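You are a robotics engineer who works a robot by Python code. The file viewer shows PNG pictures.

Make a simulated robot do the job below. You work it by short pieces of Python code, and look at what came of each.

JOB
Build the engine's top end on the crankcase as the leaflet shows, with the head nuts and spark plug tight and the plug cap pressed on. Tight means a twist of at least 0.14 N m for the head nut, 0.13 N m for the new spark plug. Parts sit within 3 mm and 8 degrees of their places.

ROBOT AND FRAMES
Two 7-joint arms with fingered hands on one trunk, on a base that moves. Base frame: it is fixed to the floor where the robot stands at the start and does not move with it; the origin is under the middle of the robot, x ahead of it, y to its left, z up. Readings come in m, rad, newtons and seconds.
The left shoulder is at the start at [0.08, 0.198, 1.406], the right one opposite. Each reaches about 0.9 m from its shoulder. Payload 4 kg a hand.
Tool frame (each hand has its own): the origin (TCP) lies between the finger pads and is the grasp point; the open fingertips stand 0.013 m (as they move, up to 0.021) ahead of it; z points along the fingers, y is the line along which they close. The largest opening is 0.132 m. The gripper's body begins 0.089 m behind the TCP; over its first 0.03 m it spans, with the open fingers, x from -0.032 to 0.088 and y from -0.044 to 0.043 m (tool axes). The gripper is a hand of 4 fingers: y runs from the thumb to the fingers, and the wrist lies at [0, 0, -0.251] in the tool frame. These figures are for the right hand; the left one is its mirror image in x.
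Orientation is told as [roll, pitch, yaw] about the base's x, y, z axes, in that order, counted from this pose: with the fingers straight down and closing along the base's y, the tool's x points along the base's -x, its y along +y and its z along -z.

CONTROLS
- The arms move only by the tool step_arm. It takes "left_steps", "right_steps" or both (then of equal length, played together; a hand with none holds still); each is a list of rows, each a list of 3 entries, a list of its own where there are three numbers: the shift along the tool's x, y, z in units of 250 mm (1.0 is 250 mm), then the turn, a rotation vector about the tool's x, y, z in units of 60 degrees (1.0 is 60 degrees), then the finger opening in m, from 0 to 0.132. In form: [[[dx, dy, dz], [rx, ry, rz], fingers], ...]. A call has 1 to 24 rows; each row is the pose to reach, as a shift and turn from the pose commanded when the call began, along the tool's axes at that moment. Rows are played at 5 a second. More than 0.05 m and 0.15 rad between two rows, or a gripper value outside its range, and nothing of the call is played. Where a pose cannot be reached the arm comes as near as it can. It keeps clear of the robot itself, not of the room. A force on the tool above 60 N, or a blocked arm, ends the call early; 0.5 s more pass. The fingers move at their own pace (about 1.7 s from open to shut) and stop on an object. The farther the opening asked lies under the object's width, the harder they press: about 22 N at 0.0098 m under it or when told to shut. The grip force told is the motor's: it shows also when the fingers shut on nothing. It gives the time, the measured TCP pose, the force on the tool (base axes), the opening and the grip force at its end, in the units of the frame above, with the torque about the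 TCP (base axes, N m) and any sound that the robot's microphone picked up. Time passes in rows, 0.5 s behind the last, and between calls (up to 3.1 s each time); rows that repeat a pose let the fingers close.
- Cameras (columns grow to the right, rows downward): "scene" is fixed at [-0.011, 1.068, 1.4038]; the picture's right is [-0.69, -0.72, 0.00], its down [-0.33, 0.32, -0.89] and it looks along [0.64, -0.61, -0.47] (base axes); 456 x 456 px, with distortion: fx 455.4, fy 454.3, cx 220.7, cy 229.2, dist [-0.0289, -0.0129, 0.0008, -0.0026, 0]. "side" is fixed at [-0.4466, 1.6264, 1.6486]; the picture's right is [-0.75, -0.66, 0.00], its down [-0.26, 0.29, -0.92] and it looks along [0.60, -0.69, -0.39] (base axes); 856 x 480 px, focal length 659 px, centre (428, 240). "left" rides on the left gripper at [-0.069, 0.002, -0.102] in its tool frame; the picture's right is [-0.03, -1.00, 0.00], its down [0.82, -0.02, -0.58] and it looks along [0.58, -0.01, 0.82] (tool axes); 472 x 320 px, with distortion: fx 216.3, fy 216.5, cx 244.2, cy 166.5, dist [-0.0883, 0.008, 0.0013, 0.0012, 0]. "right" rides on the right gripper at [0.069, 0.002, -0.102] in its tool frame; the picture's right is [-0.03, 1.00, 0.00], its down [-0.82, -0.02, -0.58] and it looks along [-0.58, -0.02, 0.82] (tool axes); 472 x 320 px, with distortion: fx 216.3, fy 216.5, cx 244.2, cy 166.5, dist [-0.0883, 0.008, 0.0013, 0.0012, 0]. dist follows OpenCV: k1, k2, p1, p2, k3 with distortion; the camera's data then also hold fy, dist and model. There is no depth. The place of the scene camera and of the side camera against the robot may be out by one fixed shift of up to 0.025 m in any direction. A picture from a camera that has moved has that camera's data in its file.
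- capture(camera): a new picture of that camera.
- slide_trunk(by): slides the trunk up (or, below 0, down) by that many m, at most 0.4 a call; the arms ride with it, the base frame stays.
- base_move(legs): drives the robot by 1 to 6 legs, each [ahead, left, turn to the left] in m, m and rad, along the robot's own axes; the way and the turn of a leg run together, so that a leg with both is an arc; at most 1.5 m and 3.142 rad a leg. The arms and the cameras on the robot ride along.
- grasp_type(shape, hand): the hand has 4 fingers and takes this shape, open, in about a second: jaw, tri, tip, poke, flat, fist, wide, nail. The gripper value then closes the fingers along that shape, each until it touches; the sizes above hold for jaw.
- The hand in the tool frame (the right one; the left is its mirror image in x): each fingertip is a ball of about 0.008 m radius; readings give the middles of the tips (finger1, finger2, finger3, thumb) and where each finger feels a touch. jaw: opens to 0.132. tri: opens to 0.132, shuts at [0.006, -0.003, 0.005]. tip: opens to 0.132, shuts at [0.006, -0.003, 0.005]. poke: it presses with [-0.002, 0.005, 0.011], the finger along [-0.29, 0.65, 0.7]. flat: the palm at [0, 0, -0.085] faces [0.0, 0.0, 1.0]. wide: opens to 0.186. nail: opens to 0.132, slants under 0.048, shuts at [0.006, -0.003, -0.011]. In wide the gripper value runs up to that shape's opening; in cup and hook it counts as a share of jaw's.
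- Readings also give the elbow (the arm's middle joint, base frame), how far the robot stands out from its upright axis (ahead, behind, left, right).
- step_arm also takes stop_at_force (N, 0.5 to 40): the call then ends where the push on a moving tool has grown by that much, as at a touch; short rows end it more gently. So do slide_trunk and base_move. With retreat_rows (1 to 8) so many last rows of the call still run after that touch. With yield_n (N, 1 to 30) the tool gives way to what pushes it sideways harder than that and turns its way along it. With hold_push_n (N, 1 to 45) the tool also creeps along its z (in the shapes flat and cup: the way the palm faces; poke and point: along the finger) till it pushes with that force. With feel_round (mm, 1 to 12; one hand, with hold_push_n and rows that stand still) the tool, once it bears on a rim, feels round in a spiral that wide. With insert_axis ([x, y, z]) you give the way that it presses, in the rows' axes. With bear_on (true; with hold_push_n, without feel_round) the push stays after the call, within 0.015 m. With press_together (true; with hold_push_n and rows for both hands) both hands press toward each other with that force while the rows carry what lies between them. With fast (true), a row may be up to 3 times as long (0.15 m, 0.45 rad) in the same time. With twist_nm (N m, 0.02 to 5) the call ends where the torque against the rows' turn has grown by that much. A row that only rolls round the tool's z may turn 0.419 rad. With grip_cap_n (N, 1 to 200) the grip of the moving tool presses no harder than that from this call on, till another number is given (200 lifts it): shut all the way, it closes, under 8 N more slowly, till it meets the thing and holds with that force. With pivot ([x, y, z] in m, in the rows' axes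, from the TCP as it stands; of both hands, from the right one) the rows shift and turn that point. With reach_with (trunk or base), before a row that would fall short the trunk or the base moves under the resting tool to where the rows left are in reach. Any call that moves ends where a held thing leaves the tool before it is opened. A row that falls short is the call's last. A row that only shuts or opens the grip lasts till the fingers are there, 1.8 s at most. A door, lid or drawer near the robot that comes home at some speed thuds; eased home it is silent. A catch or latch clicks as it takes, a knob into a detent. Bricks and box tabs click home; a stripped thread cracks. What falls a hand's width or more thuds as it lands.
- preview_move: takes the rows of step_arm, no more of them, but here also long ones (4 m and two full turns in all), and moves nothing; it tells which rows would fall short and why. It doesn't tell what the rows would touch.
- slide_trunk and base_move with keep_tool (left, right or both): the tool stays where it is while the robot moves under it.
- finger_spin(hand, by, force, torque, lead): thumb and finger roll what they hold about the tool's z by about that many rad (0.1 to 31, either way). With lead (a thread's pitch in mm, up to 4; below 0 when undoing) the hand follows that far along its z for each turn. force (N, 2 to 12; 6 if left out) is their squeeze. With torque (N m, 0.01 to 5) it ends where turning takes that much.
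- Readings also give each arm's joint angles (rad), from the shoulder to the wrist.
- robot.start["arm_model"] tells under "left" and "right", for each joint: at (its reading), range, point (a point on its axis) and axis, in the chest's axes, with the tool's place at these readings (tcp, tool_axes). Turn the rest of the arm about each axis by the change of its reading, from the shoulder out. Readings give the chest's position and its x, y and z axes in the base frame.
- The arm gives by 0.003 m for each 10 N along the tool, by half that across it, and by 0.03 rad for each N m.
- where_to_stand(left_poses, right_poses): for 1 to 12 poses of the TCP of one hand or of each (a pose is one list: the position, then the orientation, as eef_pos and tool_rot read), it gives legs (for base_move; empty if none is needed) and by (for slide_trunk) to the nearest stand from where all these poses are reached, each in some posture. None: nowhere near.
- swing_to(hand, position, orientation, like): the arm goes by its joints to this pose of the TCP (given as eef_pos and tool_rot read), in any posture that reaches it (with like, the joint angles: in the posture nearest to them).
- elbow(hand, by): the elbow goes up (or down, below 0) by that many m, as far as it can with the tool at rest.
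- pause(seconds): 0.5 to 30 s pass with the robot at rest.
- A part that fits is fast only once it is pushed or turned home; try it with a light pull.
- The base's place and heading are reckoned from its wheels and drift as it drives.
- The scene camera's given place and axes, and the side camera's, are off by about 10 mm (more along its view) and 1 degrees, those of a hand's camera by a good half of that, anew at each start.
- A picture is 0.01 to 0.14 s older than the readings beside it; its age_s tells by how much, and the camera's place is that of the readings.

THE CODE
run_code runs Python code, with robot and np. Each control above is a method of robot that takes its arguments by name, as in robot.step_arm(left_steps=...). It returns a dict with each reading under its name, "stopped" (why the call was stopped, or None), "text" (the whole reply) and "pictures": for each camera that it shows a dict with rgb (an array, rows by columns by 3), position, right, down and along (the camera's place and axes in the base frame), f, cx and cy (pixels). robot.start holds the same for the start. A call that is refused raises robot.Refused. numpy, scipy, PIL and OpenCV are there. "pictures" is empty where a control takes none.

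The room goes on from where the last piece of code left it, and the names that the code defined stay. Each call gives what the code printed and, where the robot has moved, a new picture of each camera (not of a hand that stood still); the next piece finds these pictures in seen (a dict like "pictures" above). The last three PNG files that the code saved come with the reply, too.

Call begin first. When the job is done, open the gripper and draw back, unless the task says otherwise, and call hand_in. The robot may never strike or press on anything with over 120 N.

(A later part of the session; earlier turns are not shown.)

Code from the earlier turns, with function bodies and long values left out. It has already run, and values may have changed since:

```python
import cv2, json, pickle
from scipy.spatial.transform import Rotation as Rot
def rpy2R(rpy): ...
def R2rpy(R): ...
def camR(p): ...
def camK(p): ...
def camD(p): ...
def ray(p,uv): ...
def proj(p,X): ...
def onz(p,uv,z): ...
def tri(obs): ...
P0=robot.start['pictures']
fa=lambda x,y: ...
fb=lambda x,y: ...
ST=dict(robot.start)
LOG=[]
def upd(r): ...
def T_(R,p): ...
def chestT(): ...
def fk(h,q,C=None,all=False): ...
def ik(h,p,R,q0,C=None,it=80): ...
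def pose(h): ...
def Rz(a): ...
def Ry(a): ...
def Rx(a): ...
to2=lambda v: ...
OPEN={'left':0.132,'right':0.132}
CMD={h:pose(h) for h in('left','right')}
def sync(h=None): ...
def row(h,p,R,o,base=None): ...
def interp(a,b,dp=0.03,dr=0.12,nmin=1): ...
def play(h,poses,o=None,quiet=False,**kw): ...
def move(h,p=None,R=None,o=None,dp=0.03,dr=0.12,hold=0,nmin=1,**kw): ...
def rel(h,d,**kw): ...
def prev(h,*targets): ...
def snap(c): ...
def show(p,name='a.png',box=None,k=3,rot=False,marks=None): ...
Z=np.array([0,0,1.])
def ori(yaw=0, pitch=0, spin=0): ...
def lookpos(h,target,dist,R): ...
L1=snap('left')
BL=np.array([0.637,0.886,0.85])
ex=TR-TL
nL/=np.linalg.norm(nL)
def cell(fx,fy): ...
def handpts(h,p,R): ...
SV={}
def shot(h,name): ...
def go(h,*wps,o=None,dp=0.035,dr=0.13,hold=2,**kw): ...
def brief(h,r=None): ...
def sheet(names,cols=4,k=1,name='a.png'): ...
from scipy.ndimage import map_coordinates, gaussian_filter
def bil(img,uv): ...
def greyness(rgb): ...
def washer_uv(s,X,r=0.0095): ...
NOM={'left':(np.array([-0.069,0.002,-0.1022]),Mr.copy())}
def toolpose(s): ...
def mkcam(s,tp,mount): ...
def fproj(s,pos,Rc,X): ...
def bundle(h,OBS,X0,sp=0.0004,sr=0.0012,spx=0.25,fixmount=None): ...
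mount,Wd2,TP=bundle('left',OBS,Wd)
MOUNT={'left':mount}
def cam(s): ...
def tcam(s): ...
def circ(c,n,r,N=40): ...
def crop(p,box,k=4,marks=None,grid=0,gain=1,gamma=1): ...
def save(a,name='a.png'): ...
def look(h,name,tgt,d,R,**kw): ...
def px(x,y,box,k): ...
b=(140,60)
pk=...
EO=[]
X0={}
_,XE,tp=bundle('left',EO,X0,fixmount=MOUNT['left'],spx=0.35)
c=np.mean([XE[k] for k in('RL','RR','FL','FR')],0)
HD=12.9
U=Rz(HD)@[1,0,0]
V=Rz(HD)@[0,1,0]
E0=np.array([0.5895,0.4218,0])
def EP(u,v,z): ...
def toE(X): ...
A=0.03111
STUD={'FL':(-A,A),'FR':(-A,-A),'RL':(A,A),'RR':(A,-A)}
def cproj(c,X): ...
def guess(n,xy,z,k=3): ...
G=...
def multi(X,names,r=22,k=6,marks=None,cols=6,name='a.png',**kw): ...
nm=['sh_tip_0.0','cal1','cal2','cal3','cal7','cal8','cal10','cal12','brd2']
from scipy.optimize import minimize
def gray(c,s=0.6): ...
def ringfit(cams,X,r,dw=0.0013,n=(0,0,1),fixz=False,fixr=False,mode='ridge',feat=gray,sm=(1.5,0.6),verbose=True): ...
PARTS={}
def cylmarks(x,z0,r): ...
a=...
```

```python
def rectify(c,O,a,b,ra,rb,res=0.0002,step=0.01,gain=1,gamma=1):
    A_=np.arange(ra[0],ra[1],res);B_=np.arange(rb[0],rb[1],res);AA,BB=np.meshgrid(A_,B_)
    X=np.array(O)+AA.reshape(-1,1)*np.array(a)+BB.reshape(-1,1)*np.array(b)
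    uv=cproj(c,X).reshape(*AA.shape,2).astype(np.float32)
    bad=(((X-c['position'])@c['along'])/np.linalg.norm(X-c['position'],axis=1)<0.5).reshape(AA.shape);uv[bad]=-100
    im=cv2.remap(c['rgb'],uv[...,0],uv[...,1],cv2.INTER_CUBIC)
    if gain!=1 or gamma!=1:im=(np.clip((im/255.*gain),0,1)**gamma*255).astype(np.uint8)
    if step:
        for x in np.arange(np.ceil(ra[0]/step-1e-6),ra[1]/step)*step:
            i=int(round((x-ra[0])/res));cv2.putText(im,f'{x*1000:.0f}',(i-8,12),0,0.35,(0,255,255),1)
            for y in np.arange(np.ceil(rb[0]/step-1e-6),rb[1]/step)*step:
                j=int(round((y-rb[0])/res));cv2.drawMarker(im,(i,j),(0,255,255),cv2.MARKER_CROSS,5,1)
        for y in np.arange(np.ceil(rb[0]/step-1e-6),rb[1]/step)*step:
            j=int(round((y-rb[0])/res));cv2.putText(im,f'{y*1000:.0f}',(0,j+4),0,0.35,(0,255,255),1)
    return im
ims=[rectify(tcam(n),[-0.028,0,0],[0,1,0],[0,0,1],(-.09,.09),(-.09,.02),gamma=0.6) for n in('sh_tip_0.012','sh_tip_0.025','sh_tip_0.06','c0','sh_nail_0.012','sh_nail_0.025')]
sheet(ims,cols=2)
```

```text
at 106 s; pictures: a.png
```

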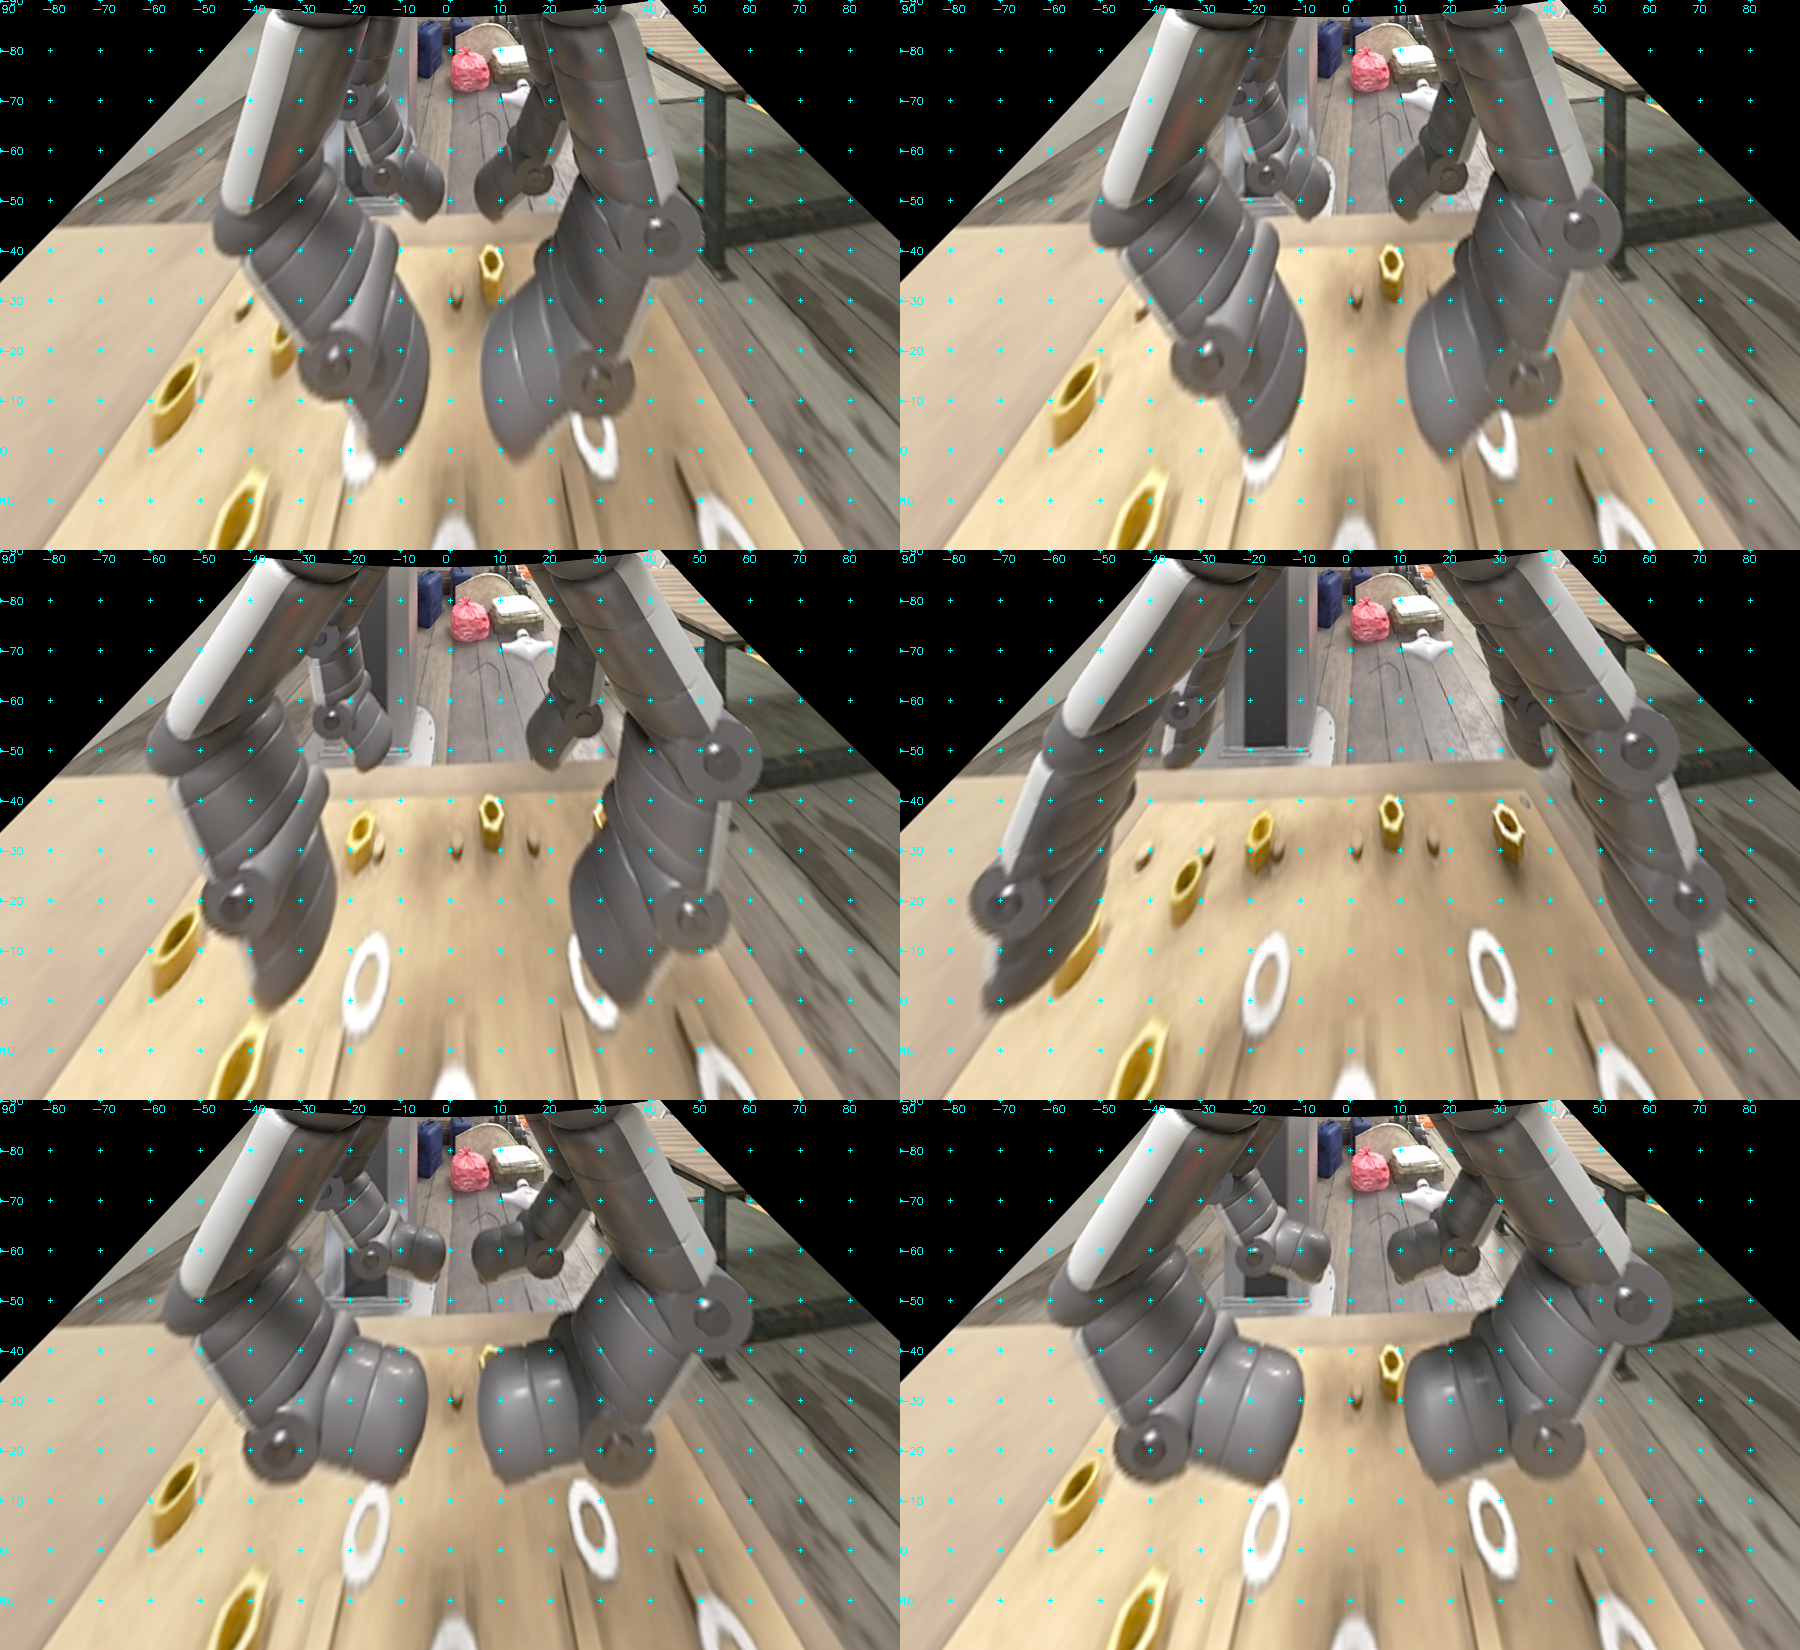

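```python
def fingerchain(w,shape='tip'):
    ws=[0,12,25,60,132];w=w*1000;I=lambda v:np.interp(w,ws,v)
    if shape=='nail':
        f=[(22,-90),(I([50,53,57.5,60,59]),I([-44,-45,-47,-48,-48.5])),(w/2+30,-16),(w/2+8,-11)];t=[(-22,-90),(-I([50,53,57,58,56]),-49),(-w/2-30,-16),(-w/2-8,-11)]
    else:
        f=[(22,-90),(I([38.5,42.5,46.7,55,59]),I([-40,-41,-42,-46.5,-48.5])),(I([26,31.5,37,50,73]),I([-9,-9.5,-10,-13,-16])),(w/2+8,5)]
        t=[(-22,-90),(-I([37,41,46,54,56]),I([-44,-45,-46,-50,-51])),(-I([19,24.5,30,45,72]),I([-12,-12.5,-13,-15,-16])),(-w/2-8,5)]
    return np.array(f)/1000,np.array(t)/1000
def handspheres(h,w,w2=None,shape='tip'):
    # w: opening of far pair, w2: of camera-side pair
    s=1 if h=='right' else -1;P=[];w2=w if w2 is None else w2
    for x,ww in((-s*0.018,w),(s*0.018,w2)):
        for ch in fingerchain(ww,shape):
            for i,r in enumerate((0.0105,0.009,0.008)):
                for t in np.linspace(0,1,8): q=ch[i]+(ch[i+1]-ch[i])*t;P.append([x,q[0],q[1],r])
    for x in(-.02,0,.02):
        for y in(-.031,-.01,.01,.031):
            for z in(-.104,-.125):P.append([x,y,z,0.015])
    for z in(-.15,-.175,-.2,-.225,-.25):P.append([0,0,z,0.047])
    P+=[[s*.072,0,-.108,0.021],[s*.06,0,-.135,.012],[s*.045,0,-.16,.012]]
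    return np.array(P)
def sd_box(P,c,half,yaw=None):
    q=np.abs((P-c)@Rz(HD if yaw is None else yaw))-half;return np.linalg.norm(np.maximum(q,0),axis=1)+np.minimum(q.max(1),0)
def sd_cyl(P,c,ax,r,hl):
    d=P-c;a=d@ax;q=np.c_[np.linalg.norm(d-np.outer(a,ax),axis=1)-r,np.abs(a)-hl];return np.linalg.norm(np.maximum(q,0),axis=1)+np.minimum(q.max(1),0)
zE=1.000
def eyemarks(zE,ro=0.013,ri=0.0097,hw=0.009): return np.r_[circ(EP(0,hw,zE),V,ro),circ(EP(0,-hw,zE),V,ro),circ(EP(0,hw,zE),V,ri)]
o=[(cam('e0'),px(762,508,(0,0),3)),(cam('e1'),px(329,262,b,3)),(cam('e2'),px(989-660,386,b,3)),(cam('e3'),px(1648-1320,346,b,3))];X,e=tri(o);print(toE(X),e);zE=X[2]
a=multi(EP(0,0,zE),['e0','e1','e2','e3'],r=22,k=10,marks=eyemarks(zE),name=None)
u,v=STUD['FR'];a+=multi(EP(u,v,1.07),['e0','e1','e2','e3'],r=22,k=10,marks=np.r_[circ(EP(u,v,1.0777),Z,0.003,16),circ(EP(u,v,1.06),Z,0.004,16),circ(EP(u,v,1.04),Z,0.004,16)],name=None)
sheet(a)
```

```text
[ 0.0004 -0.0008  1.001 ] [0.0002, 0.0008, 0.0003, 0.0004]
at 106 s; pictures: a.png
```

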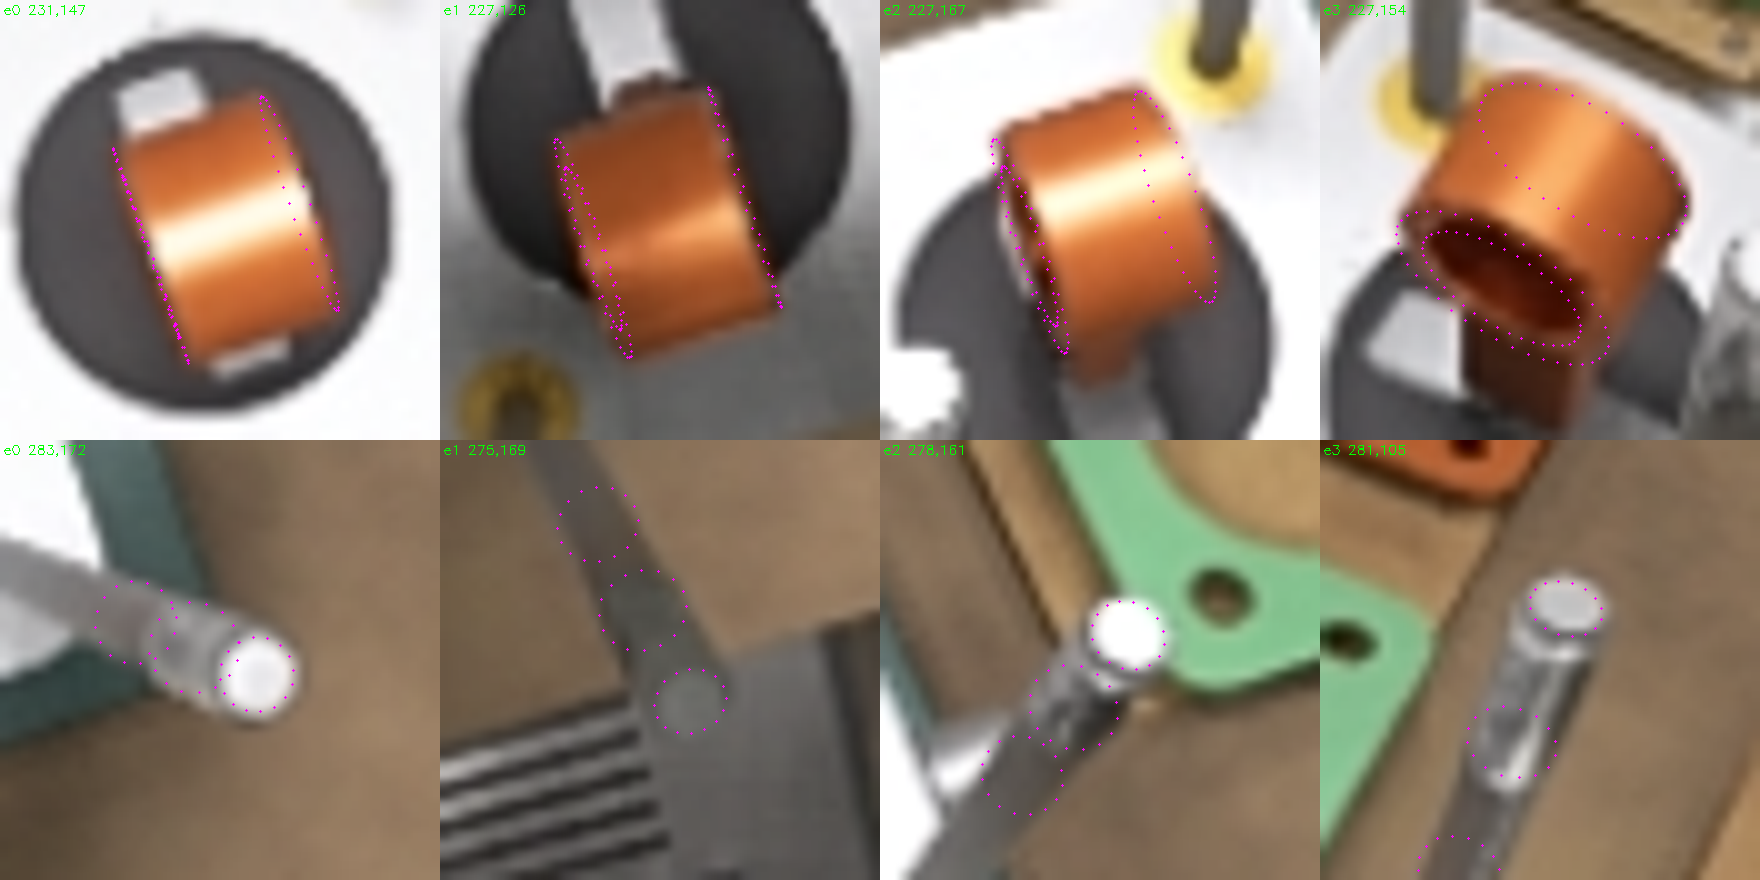

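```python
for k,v in PARTS.items():print(k,toE(v[:3]))
for k,v in Wd2.items():print(k,toE(v))
a=rectify(cam('sh_tip_0.0'),EP(0,0,0.866),-V,-U,(-.44,-.19),(0.02,0.14),res=0.00015)
b_=rectify(cam('cal8'),EP(0,0,0.866),-V,-U,(-.44,-.19),(0.02,0.14),res=0.00015)
save(np.vstack([a,b_]))
```

```text
bear [-0.0446  0.2179  0.8764]
d1 [-0.1014  0.2443  0.8722]
d2 [-0.0894  0.2083  0.8723]
n1 [-0.1141  0.4203  0.8719]
n2 [-0.1195  0.3512  0.8721]
n3 [-0.1152  0.2743  0.8721]
n4 [-0.0675  0.2576  0.8722]
w1 [-0.059   0.4202  0.8673]
w2 [-0.0825  0.3886  0.8597]
w3 [-0.0589  0.3301  0.8677]
w4 [-0.0839  0.2928  0.86  ]
at 106 s; pictures: a.png
```

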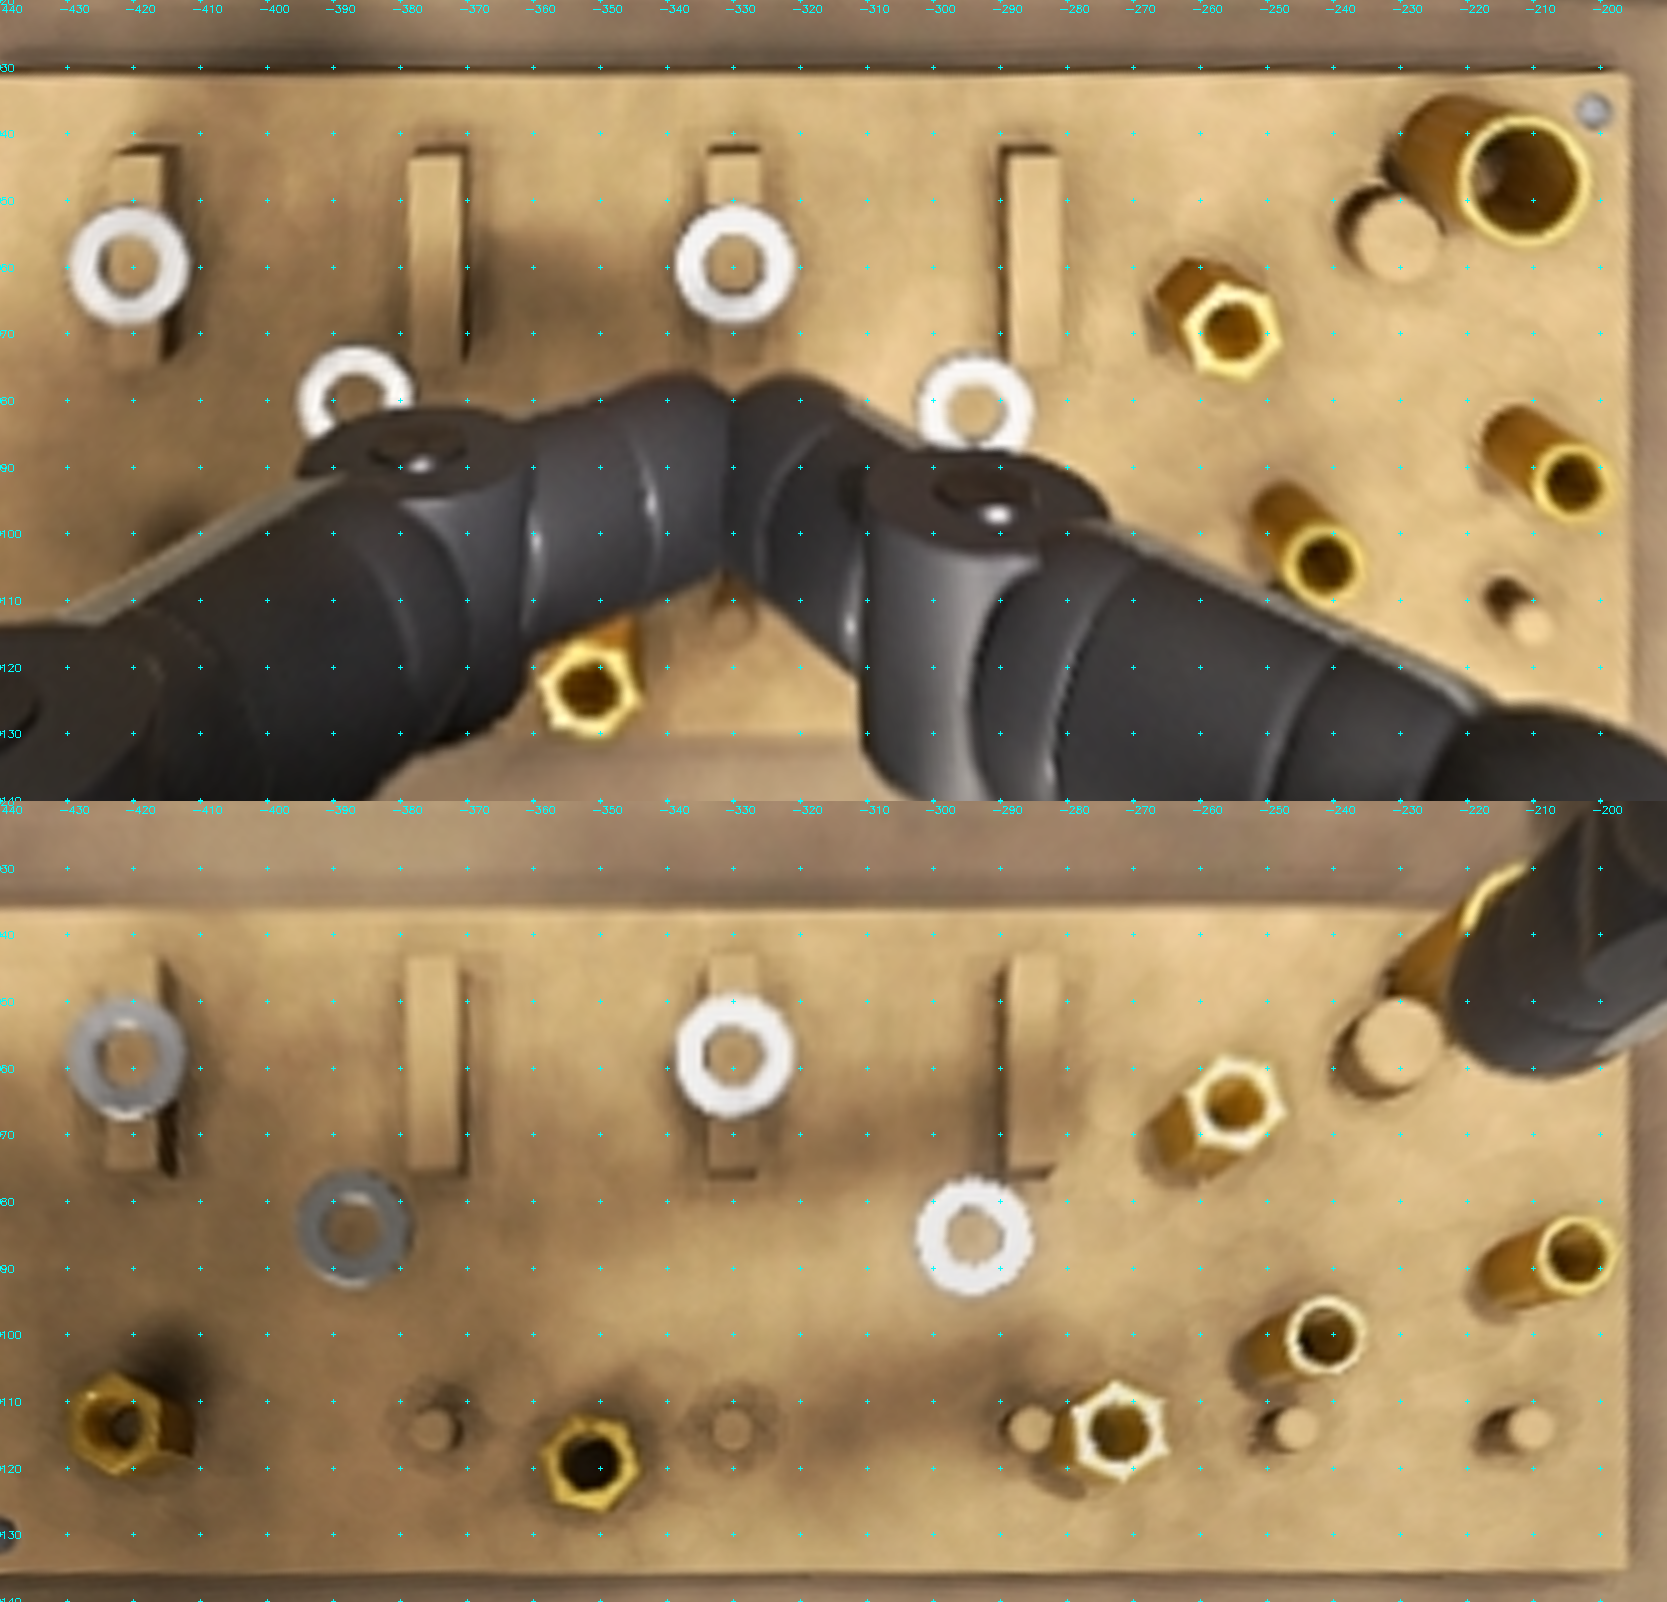

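```python
ZB=0.858
OB={}
def ocyl(name,c,r,z0,z1): OB[name]=('c',np.array([c[0],c[1],(z0+z1)/2]),Z,r,(z1-z0)/2)
def obox(name,c,hu,hv,z0,z1,yaw=None): OB[name]=('b',np.array([c[0],c[1],(z0+z1)/2]),np.array([hu,hv,(z1-z0)/2]),yaw)
obox('table',EP(0.06,-0.4,0),0.22,0.87,0.81,0.85);obox('board',EP(-.084,.32,0),.05,.125,.85,ZB)
for i,v in enumerate((.42,.375,.33,.285,.246,.211)):ocyl(f'peg{i}',EP(-.114,v,0),.0035,ZB,.866)
ocyl('bigpeg',EP(-.056,.231,0),.0065,ZB,.866)
for i,v in enumerate((.42,.375,.33,.285)):obox(f'rail{i}',EP(-.059,v,0),.016,.004,ZB,.866)
for k,r in(('bear',.0095),('d1',.006),('d2',.006),('n1',.0075),('n2',.0075),('n3',.0075),('n4',.0075)):ocyl(k,PARTS[k],r,ZB,PARTS[k][2])
for k,v in Wd2.items():ocyl(k,v,.0095,v[2]-.002,v[2])
for k,(u,v) in STUD.items():ocyl(k,EP(u,v,0),.004,.951,1.0777)
obox('deck',E0,.047,.047,.936,.951);obox('case',E0,.05,.055,.86,.94);obox('plate',E0,.078,.084,.85,.859)
OB['shaft']=('c',EP(0,0,.90),V,.01,.08);OB['eye']=('c',EP(0,0,1.001),V,.0135,.009);obox('rod',E0,.009,.006,.95,.99)
X,e=tri([(cam('plugb'),px(1318,425,(0,0),3)),(cam(dict(L1,hand='left',tool=(np.array([0.6103,0.68,1.1276]),rpy2R(np.radians([-0.4,-80.1,11.6]))))),px(902,862,(0,0),3))]);print('cyl',X,toE(X),e)
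obox('cyl',X,.06,.06,.85,X[2]);OB['stub']=('c',X*[1,1,0]-0.07*U+0.885*Z,U,.017,.015);CYL0=X
for k,ns,r in(('pin',[('plugb',(581,470)),('brd1',(526,84)),('brd2',(450,84))],.0075),('plug',[('plugb',(737,467)),('brd1',(714,25)),('brd2',(625,22))],.012),('cap',[('plugb',(890,470)),('brd1',(905,88)),('brd2',(827,84))],.012)):
    X,e=tri([(cam(n),px(*a,(0,0),3)) for n,a in ns]);print(k,X,toE(X),e);PARTS[k]=X;ocyl(k,X,r,.86,X[2])
obox('plugboard',PARTS['plug'],.025,.083,.85,.866)
OB['wrench']=('b',np.array([0.555,0.213,0.925]),np.array([.03,.06,.075]),None)
def obdist(P,o):
    return sd_cyl(P,*o[1:]) if o[0]=='c' else sd_box(P,*o[1:])
def clear(h,p,R,w,w2=None,shape='tip',skip=(),top=3,S=None):
    S=handspheres(h,w,w2,shape) if S is None else S;P=p+S[:,:3]@R.T
    d={k:(obdist(P,o)-S[:,3]).min() for k,o in OB.items() if k not in skip}
    if 'leaf' not in skip:
        a=(P-BL)@ex/(ex@ex);m=(a>-.1)&(a<1.1)&(P[:,2]<1.16)
        if m.any():d['leaf']=((P[m]-BL)@nL-S[m,3]).min()
    return sorted([(round(float(v)*1000,1),k) for k,v in d.items()])[:top]
NEAR={'left':np.array([-0.018,0,0.0052]),'right':np.array([0.018,0,0.0052])};FAR={'left':NEAR['right'],'right':NEAR['left']}
for k in('d2','d1'):
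    for sp in range(-240,61,20):
        R=ori(0,0,sp);g=np.r_[PARTS[k][:2],0.868];print(k,sp,clear('left',g-R@NEAR['left'],R,0.02,skip=(k,'board')+(('d2',) if k=='d1' else ()),top=2))
```

```text
cyl [0.6146 0.6058 0.9379] [0.0655 0.1737 0.9379] [0.0017, 0.0017]
pin [0.5468 0.8372 0.8995] [0.0511 0.4144 0.8995] [0.0002, 0.0001, 0.0001]
plug [0.5593 0.7842 0.9232] [0.0515 0.36   0.9232] [0.0001, 0.0002, 0.0001]
cap [0.5725 0.7305 0.8983] [0.0523 0.3047 0.8983] [0.0001, 0.0002, 0.0002]
d2 -240 [(3.5, 'peg5'), (6.1, 'bear')]
d2 -220 [(-2.4, 'bear'), (8.3, 'bigpeg')]
d2 -200 [(-11.8, 'bear'), (4.6, 'bigpeg')]
d2 -180 [(-5.8, 'bigpeg'), (-5.3, 'bear')]
d2 -160 [(-4.9, 'bigpeg'), (-2.5, 'bear')]
d2 -140 [(-12.9, 'bear'), (-2.6, 'n4')]
d2 -120 [(-7.8, 'bear'), (-5.8, 'bigpeg')]
d2 -100 [(-11.4, 'd1'), (-4.0, 'peg5')]
d2 -80 [(-5.1, 'peg4'), (-4.6, 'n4')]
d2 -60 [(-3.5, 'd1'), (0.7, 'bear')]
d2 -40 [(-9.9, 'd1'), (-2.4, 'peg4')]
d2 -20 [(-2.7, 'peg4'), (-0.4, 'd1')]
d2 0 [(1.7, 'd1'), (7.7, 'peg5')]
d2 20 [(-1.8, 'd1'), (4.2, 'peg5')]
d2 40 [(2.9, 'd1'), (5.8, 'peg5')]
d2 60 [(-0.2, 'peg5'), (10.2, 'table')]
d1 -240 [(-0.1, 'peg4'), (0.1, 'n4')]
d1 -220 [(-5.6, 'bigpeg'), (4.2, 'peg4')]
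d1 -200 [(-5.9, 'n4'), (3.0, 'peg5')]
d1 -180 [(-10.3, 'n4'), (-3.4, 'bigpeg')]
d1 -160 [(-3.6, 'bigpeg'), (-3.0, 'n3')]
d1 -140 [(-8.9, 'n4'), (-1.4, 'n3')]
d1 -120 [(-7.8, 'n4'), (-3.1, 'peg4')]
d1 -100 [(-6.6, 'n3'), (-5.8, 'peg3')]
d1 -80 [(-5.0, 'n3'), (-3.8, 'peg4')]
d1 -60 [(-2.9, 'n4'), (-1.0, 'peg3')]
d1 -40 [(-8.2, 'n3'), (-5.3, 'peg3')]
d1 -20 [(-2.6, 'n3'), (5.1, 'peg3')]
d1 0 [(-0.5, 'n3'), (8.0, 'peg5')]
d1 20 [(-5.4, 'n3'), (4.3, 'peg5')]
d1 40 [(-5.4, 'peg5'), (-3.8, 'n3')]
d1 60 [(-3.1, 'peg4'), (1.1, 'peg5')]
at 106 s; pictures: none, as the robot has not moved
```

```python
for k in('d2','d1'):
    for yw in range(-90,61,15):
        R=ori(yw,25);g=np.r_[PARTS[k][:2],0.868];print(k,yw,clear('left',g-R@FAR['left'],R,0.02,skip=(k,'board','table')+(('d2',) if k=='d1' else ()),top=2))
for s in('FL','RR'):
    for yw in (-60,-45,-30,0,15):
        R=ori(yw,25);print(s,yw,[clear('left',EP(*STUD[s],z)-R@FAR['left'],R,0.02,skip=(s,),top=1)[0] for z in(1.07,1.05,1.03,1.01,1.0,0.99)])
print([clear('left',EP(*STUD['FL'],z)-ori(-45,25)@FAR['left'],ori(-45,25),0.02,top=1)[0] for z in(1.07,1.05,1.03,1.01,1.0,0.99,0.98)])
```

```text
d2 -90 [(-3.8, 'bear'), (-3.8, 'peg5')]
d2 -75 [(-2.2, 'bear'), (-1.2, 'peg5')]
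d2 -60 [(3.0, 'peg5'), (3.6, 'bigpeg')]
d2 -45 [(5.0, 'bear'), (5.8, 'bigpeg')]
d2 -30 [(-0.3, 'bear'), (5.7, 'n4')]
d2 -15 [(-1.0, 'bear'), (3.8, 'd1')]
d2 0 [(-1.4, 'd1'), (0.8, 'bear')]
d2 15 [(-2.3, 'd1'), (5.0, 'bear')]
d2 30 [(-0.7, 'bear'), (1.5, 'd1')]
d2 45 [(-1.0, 'bear'), (3.8, 'peg5')]
d2 60 [(-0.9, 'peg5'), (1.6, 'bear')]
d1 -90 [(-4.9, 'peg4'), (-2.6, 'n4')]
d1 -75 [(-4.2, 'n4'), (-3.1, 'peg4')]
d1 -60 [(-1.9, 'n4'), (-0.1, 'peg4')]
d1 -45 [(3.1, 'peg4'), (3.8, 'n4')]
d1 -30 [(5.1, 'n4'), (6.3, 'peg4')]
d1 -15 [(2.7, 'n3'), (3.2, 'n4')]
d1 0 [(-3.3, 'n3'), (3.2, 'n4')]
d1 15 [(-6.1, 'n3'), (5.1, 'n4')]
d1 30 [(-5.2, 'n3'), (3.0, 'peg4')]
d1 45 [(-0.2, 'peg4'), (0.0, 'n3')]
d1 60 [(-3.1, 'peg4'), (3.2, 'n4')]
FL -60 [(14.4, 'FR'), (6.6, 'RL'), (5.1, 'RL'), (3.3, 'eye'), (-4.9, 'eye'), (-5.1, 'eye')]
FL -45 [(15.7, 'RL'), (7.0, 'RL'), (6.9, 'RL'), (6.9, 'RL'), (3.8, 'eye'), (-0.2, 'eye')]
FL -30 [(14.4, 'RL'), (12.6, 'RL'), (8.9, 'FR'), (5.7, 'eye'), (-2.8, 'eye'), (-8.8, 'eye')]
FL 0 [(23.1, 'FR'), (17.1, 'FR'), (11.5, 'FR'), (3.7, 'eye'), (-3.8, 'eye'), (-8.1, 'eye')]
FL 15 [(16.8, 'RL'), (10.4, 'FR'), (2.4, 'FR'), (2.4, 'FR'), (2.4, 'FR'), (-2.5, 'eye')]
RR -60 [(21.3, 'FR'), (9.6, 'FR'), (-0.8, 'FR'), (-0.8, 'FR'), (-0.8, 'FR'), (-4.4, 'RL')]
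RR -45 [(24.5, 'RL'), (14.5, 'RL'), (6.1, 'FR'), (2.8, 'FR'), (2.7, 'FR'), (-0.8, 'FR')]
RR -30 [(17.5, 'RL'), (7.5, 'RL'), (-0.2, 'RL'), (-0.2, 'RL'), (-0.2, 'RL'), (-4.4, 'FR')]
RR 0 [(15.8, 'RL'), (12.8, 'RL'), (9.6, 'RL'), (6.9, 'RL'), (5.3, 'eye'), (1.1, 'eye')]
RR 15 [(21.3, 'RL'), (12.3, 'RL'), (4.6, 'RL'), (0.9, 'RL'), (-2.2, 'eye'), (-7.2, 'eye')]
[(6.0, 'FL'), (6.0, 'FL'), (6.0, 'FL'), (6.0, 'FL'), (3.8, 'eye'), (-0.2, 'eye'), (0.1, 'eye')]
at 106 s; pictures: none, as the robot has not moved
```

```python
SHAPE={'left':'jaw','right':'jaw'}
def shape(h,s):
    r=upd(robot.grasp_type(shape=s,hand=h));SHAPE[h]=s;OPEN[h]=0.186 if s=='wide' else 0.132;return r
def blend(a,b,K): return (a[0]+K*(b[0]-a[0]),Rot.from_rotvec(K*Rot.from_matrix(b[1]@a[1].T).as_rotvec()).as_matrix()@a[1])
def play(h,poses,o=None,quiet=False,K=None,**kw):
    if o is None:o=OPEN[h]
    os_=list(o) if np.ndim(o) else [o]*len(poses)
    for i in range(0,len(poses),24):
        ch=poses[i:i+24];c0=CMD[h]
        r=upd(robot.step_arm(**{h+'_steps':[row(h,p,R,oo) for (p,R),oo in zip(ch,os_[i:i+24])]},**kw))
        OPEN[h]=os_[i:i+24][-1];CMD[h]=(np.array(ch[-1][0],float),ch[-1][1]);last=i+24>=len(poses)
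        pm,Rm=pose(h);far=np.linalg.norm(pm-CMD[h][0])>(0.006 if last else 0.012) or Rot.from_matrix(Rm.T@CMD[h][1]).magnitude()>0.05
        short=any('out of reach' in k for k in r)
        bad=r['stopped'] or any(k in kw for k in('hold_push_n','yield_n')) or far or short
        if (not quiet and last) or r['stopped'] or short or (far and not kw):brief(h,r)
        r['short']=short
        if bad: sync(h); break
        if last:
            size=np.linalg.norm(CMD[h][0]-c0[0])+0.2*Rot.from_matrix(CMD[h][1].T@c0[1]).magnitude()
            k=K if K is not None else (0 if size<1e-4 else 0.65 if size>0.04 else 0.3)
            CMD[h]=blend(CMD[h],(pm,Rm),k)
    return r
def path(h,wps,dp,dr):
    ps=[];a=CMD[h]
    for w in wps:
        w=(np.array(a[0] if w[0] is None else w[0],float),a[1] if w[1] is None else w[1]); ps+=interp(a,w,dp,dr);a=w
    return ps
def go(h,*wps,o=None,dp=0.035,dr=0.13,hold=2,margin=5,skip=(),w=None,**kw):
    ps=path(h,wps,dp,dr)
    if margin is not None:
        S=np.r_[handspheres(h,w or ST[h+'_gripper_width'],None,SHAPE[h]),handspheres(h,OPEN[h] if o is None else o,None,SHAPE[h])]
        if HELD.get(h) is not None:S=np.r_[S,HELD[h]]
        for p,R in path(h,wps,0.012,0.06):
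            c=clear(h,p,R,None,S=S,skip=skip,top=1)[0]
            if c[0]<margin: raise RuntimeError(f'path clearance {c} at {p}')
    if len(ps)>2:
        k=max(1,int(np.ceil(len(ps)/23))); pv=ps[k-1::k]+([ps[-1]] if len(ps)%k else [])
        r=robot.preview_move(**{h+'_steps':[row(h,p,R,OPEN[h]) for p,R in pv]})
        if h+' hand would fall short' in r: raise RuntimeError(r['text'].split('\n')[0])
    r=play(h,ps+[ps[-1]]*hold,o,**kw)
    if (r['stopped'] and 'stop_at_force' not in kw) or r['short']: raise RuntimeError('stopped')
    return r
HELD={}
def shot(h,name,K=0.25):
    p=dict(snap(h)); p['tool']=pose(h); p['cmd']=CMD[h]; p['hand']=h; p['q']=ST[h+'_joint angles']; p['w']=ST[h+'_gripper_width']; p['tips']=ST[h+'_fingertips']; SV[name]=p; TP.pop(name,None)
    if K and h in NOM:
        t,M=NOM[h];Rc=camR(p)@M.T;CMD[h]=blend(CMD[h],(p['position']-Rc@t,Rc),K);TP[name]=CMD[h]
    return p
def armclear(h):
    T,pts,axs=fk(h,ST[h+'_joint angles'],all=True);P=np.array([pts[3]+(pts[5]-pts[3])*t for t in np.linspace(0,1,10)]);rr=np.linspace(.075,.055,10)
    return sorted([(round(float((obdist(P,o)-rr).min())*1000),k) for k,o in OB.items()])[:2]
h='left';sync(h)
go(h,([0.54,0.50,1.15],None),([0.50,0.62,1.08],ori(-45,25)),margin=-2)
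shape(h,'tip');play(h,[CMD[h]]*2,0.020,quiet=True)
R=ori(-45,25);g=np.r_[PARTS['d2'][:2],0.868]
go(h,(g+0.025*Z-R@FAR[h],R));shot(h,'p0');print(armclear(h))
x=ringfit(['p0'],PARTS['d2'][:3],0.005,fixz=True);print((x[:3]-PARTS['d2'][:3])*1000)
save(crop(cam('p0'),(150,90,350,240),7,cproj(cam('p0'),cylmarks(x,ZB,0.0059))))
```

```text
L t=108.6 p=[0.4996 0.6195 1.0797] rpy=[ -0.2 -25.2 -31.7] F=[0.01, 0.31, -0.42] M=[0.02, 0.0, 0.02] w=0.1316 g=0.1 dcmd=[-0.4 -0.5 -0.3] q=[ 0.2  -0.48  1.49  1.05  1.16 -2.23  1.54] cz=1.4047 | stops so far: 1
L t=113.6 p=[0.4682 0.5979 0.9058] rpy=[  0.2 -25.2 -32.4] F=[0.44, -0.06, -0.54] M=[0.01, -0.01, 0.01] w=0.0195 g=0.0 dcmd=[0.4 0.5 0.5] q=[ 0.18 -0.56  1.08  1.16  0.87 -1.7   1.14] cz=1.4047 | stops so far: 1
[(202, 'cyl'), (208, 'n3')]
[0.455  0.6044 0.8723 0.005 ] [51.]
[-0.8336 -0.5058  0.    ]
at 114 s; pictures: scene, left, side, a.png
```

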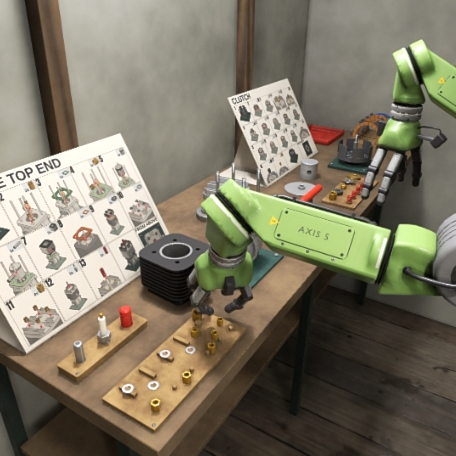

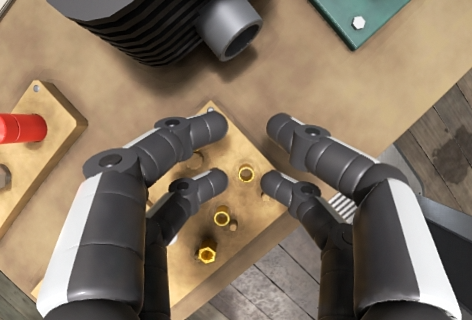

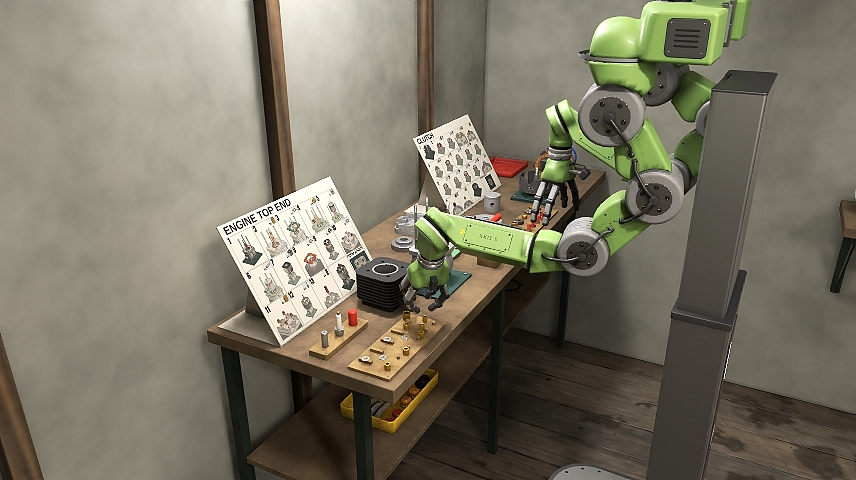

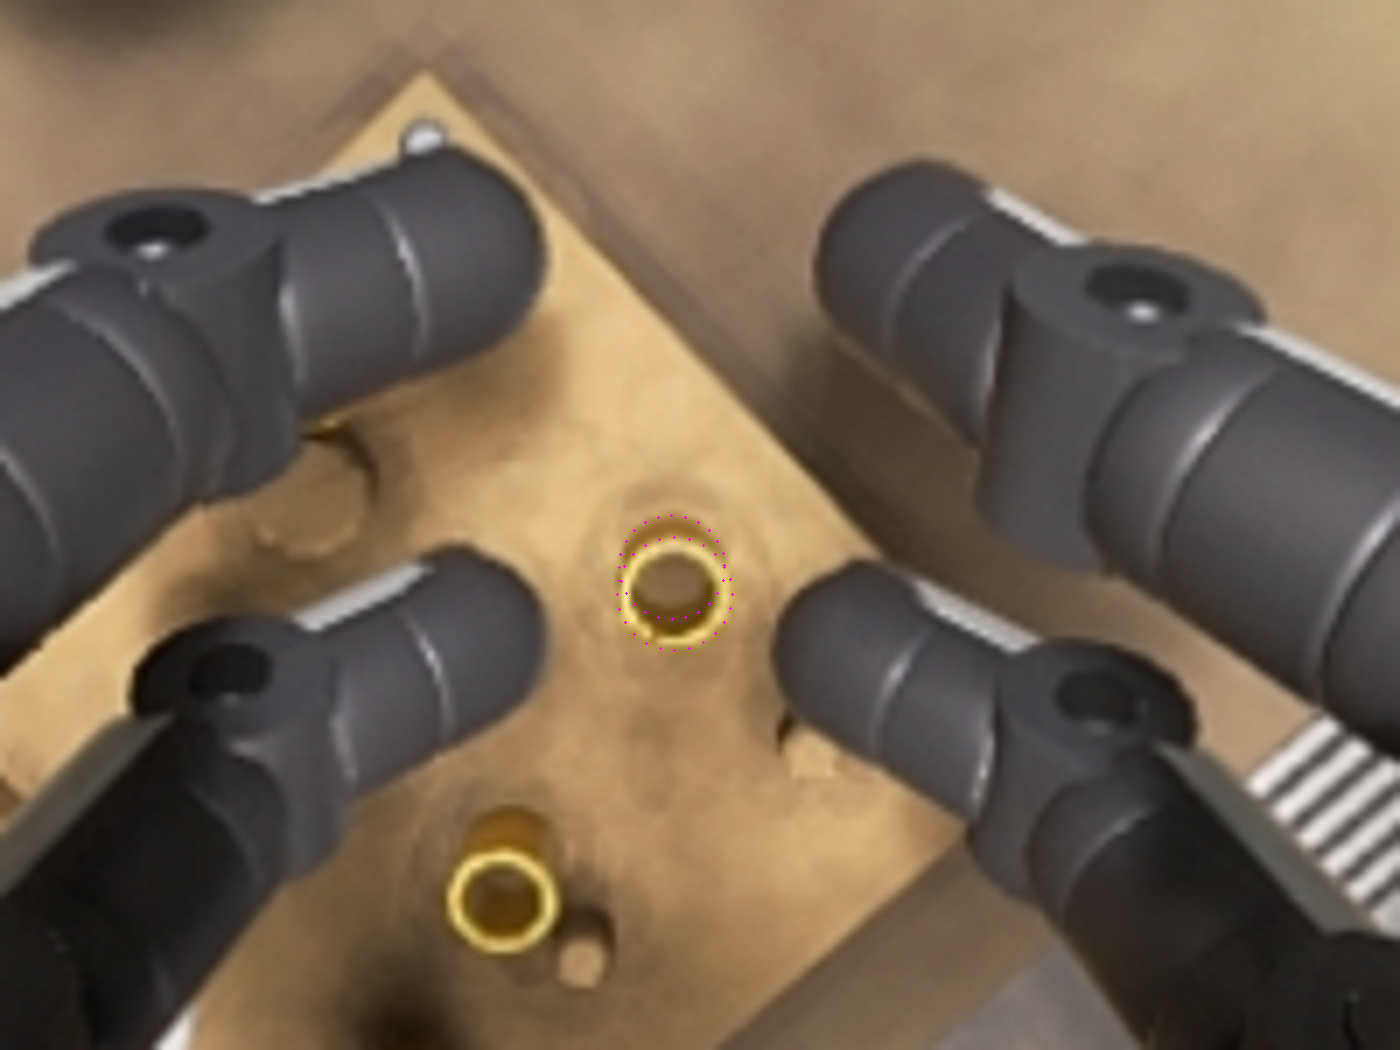

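```python
sc=snap('scene');sd=snap('side')
save(np.vstack([np.hstack([crop(P0['scene'],(60,140,340,380),3),crop(sc,(60,140,340,380),3)]),np.hstack([crop(P0['side'],(290,180,570,400),3),crop(sd,(290,180,570,400),3)])]))
import re
for t in LOG[-5:]: print([l for l in t.split('\n') if re.match('time|left_eef|left_force|sound|stop|right_eef|right_force',l) or 'hear' in l or 'sound' in l])
print(onz(sc,(177,250),0.938)-onz(P0['scene'],(162.5,254.8),0.938))
```

```text
['time: 106.4', 'left_eef_pos: [0.5636, 0.4608, 1.1076]', 'left_force: [0.5, 0.4, 0.5]', 'right_eef_pos: [0.3724, 0.1661, 1.0338]', 'right_force: [-0.5, 0.1, -0.2]', 'stops so far: 1']
['time: 108.6', 'left_eef_pos: [0.4996, 0.6195, 1.0797]', 'left_force: [-0.3, 0.0, 0.6]', 'right_eef_pos: [0.3729, 0.1666, 1.0338]', 'right_force: [-0.4, 0.3, -0.4]', 'stops so far: 1']
['time: 109.5', 'left_eef_pos: [0.4996, 0.6191, 1.0799]', 'left_force: [-0.7, 0.0, -0.3]', 'right_eef_pos: [0.3728, 0.1665, 1.0338]', 'right_force: [1.5, 0.8, 0.4]', 'stops so far: 1']
['time: 111.9', 'left_eef_pos: [0.4997, 0.6192, 1.0798]', 'left_force: [-0.2, -0.3, 0.6]', 'right_eef_pos: [0.3728, 0.1665, 1.0338]', 'right_force: [-0.3, -0.2, -0.6]', 'stops so far: 1']
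['time: 113.6', 'left_eef_pos: [0.4682, 0.5979, 0.9058]', 'left_force: [-0.2, -0.8, 0.2]', 'right_eef_pos: [0.3727, 0.1665, 1.0338]', 'right_force: [-0.2, 0.5, -0.4]', 'stops so far: 1']
[-0.0053 -0.0327  0.    ]
at 114 s; pictures: a.png
```

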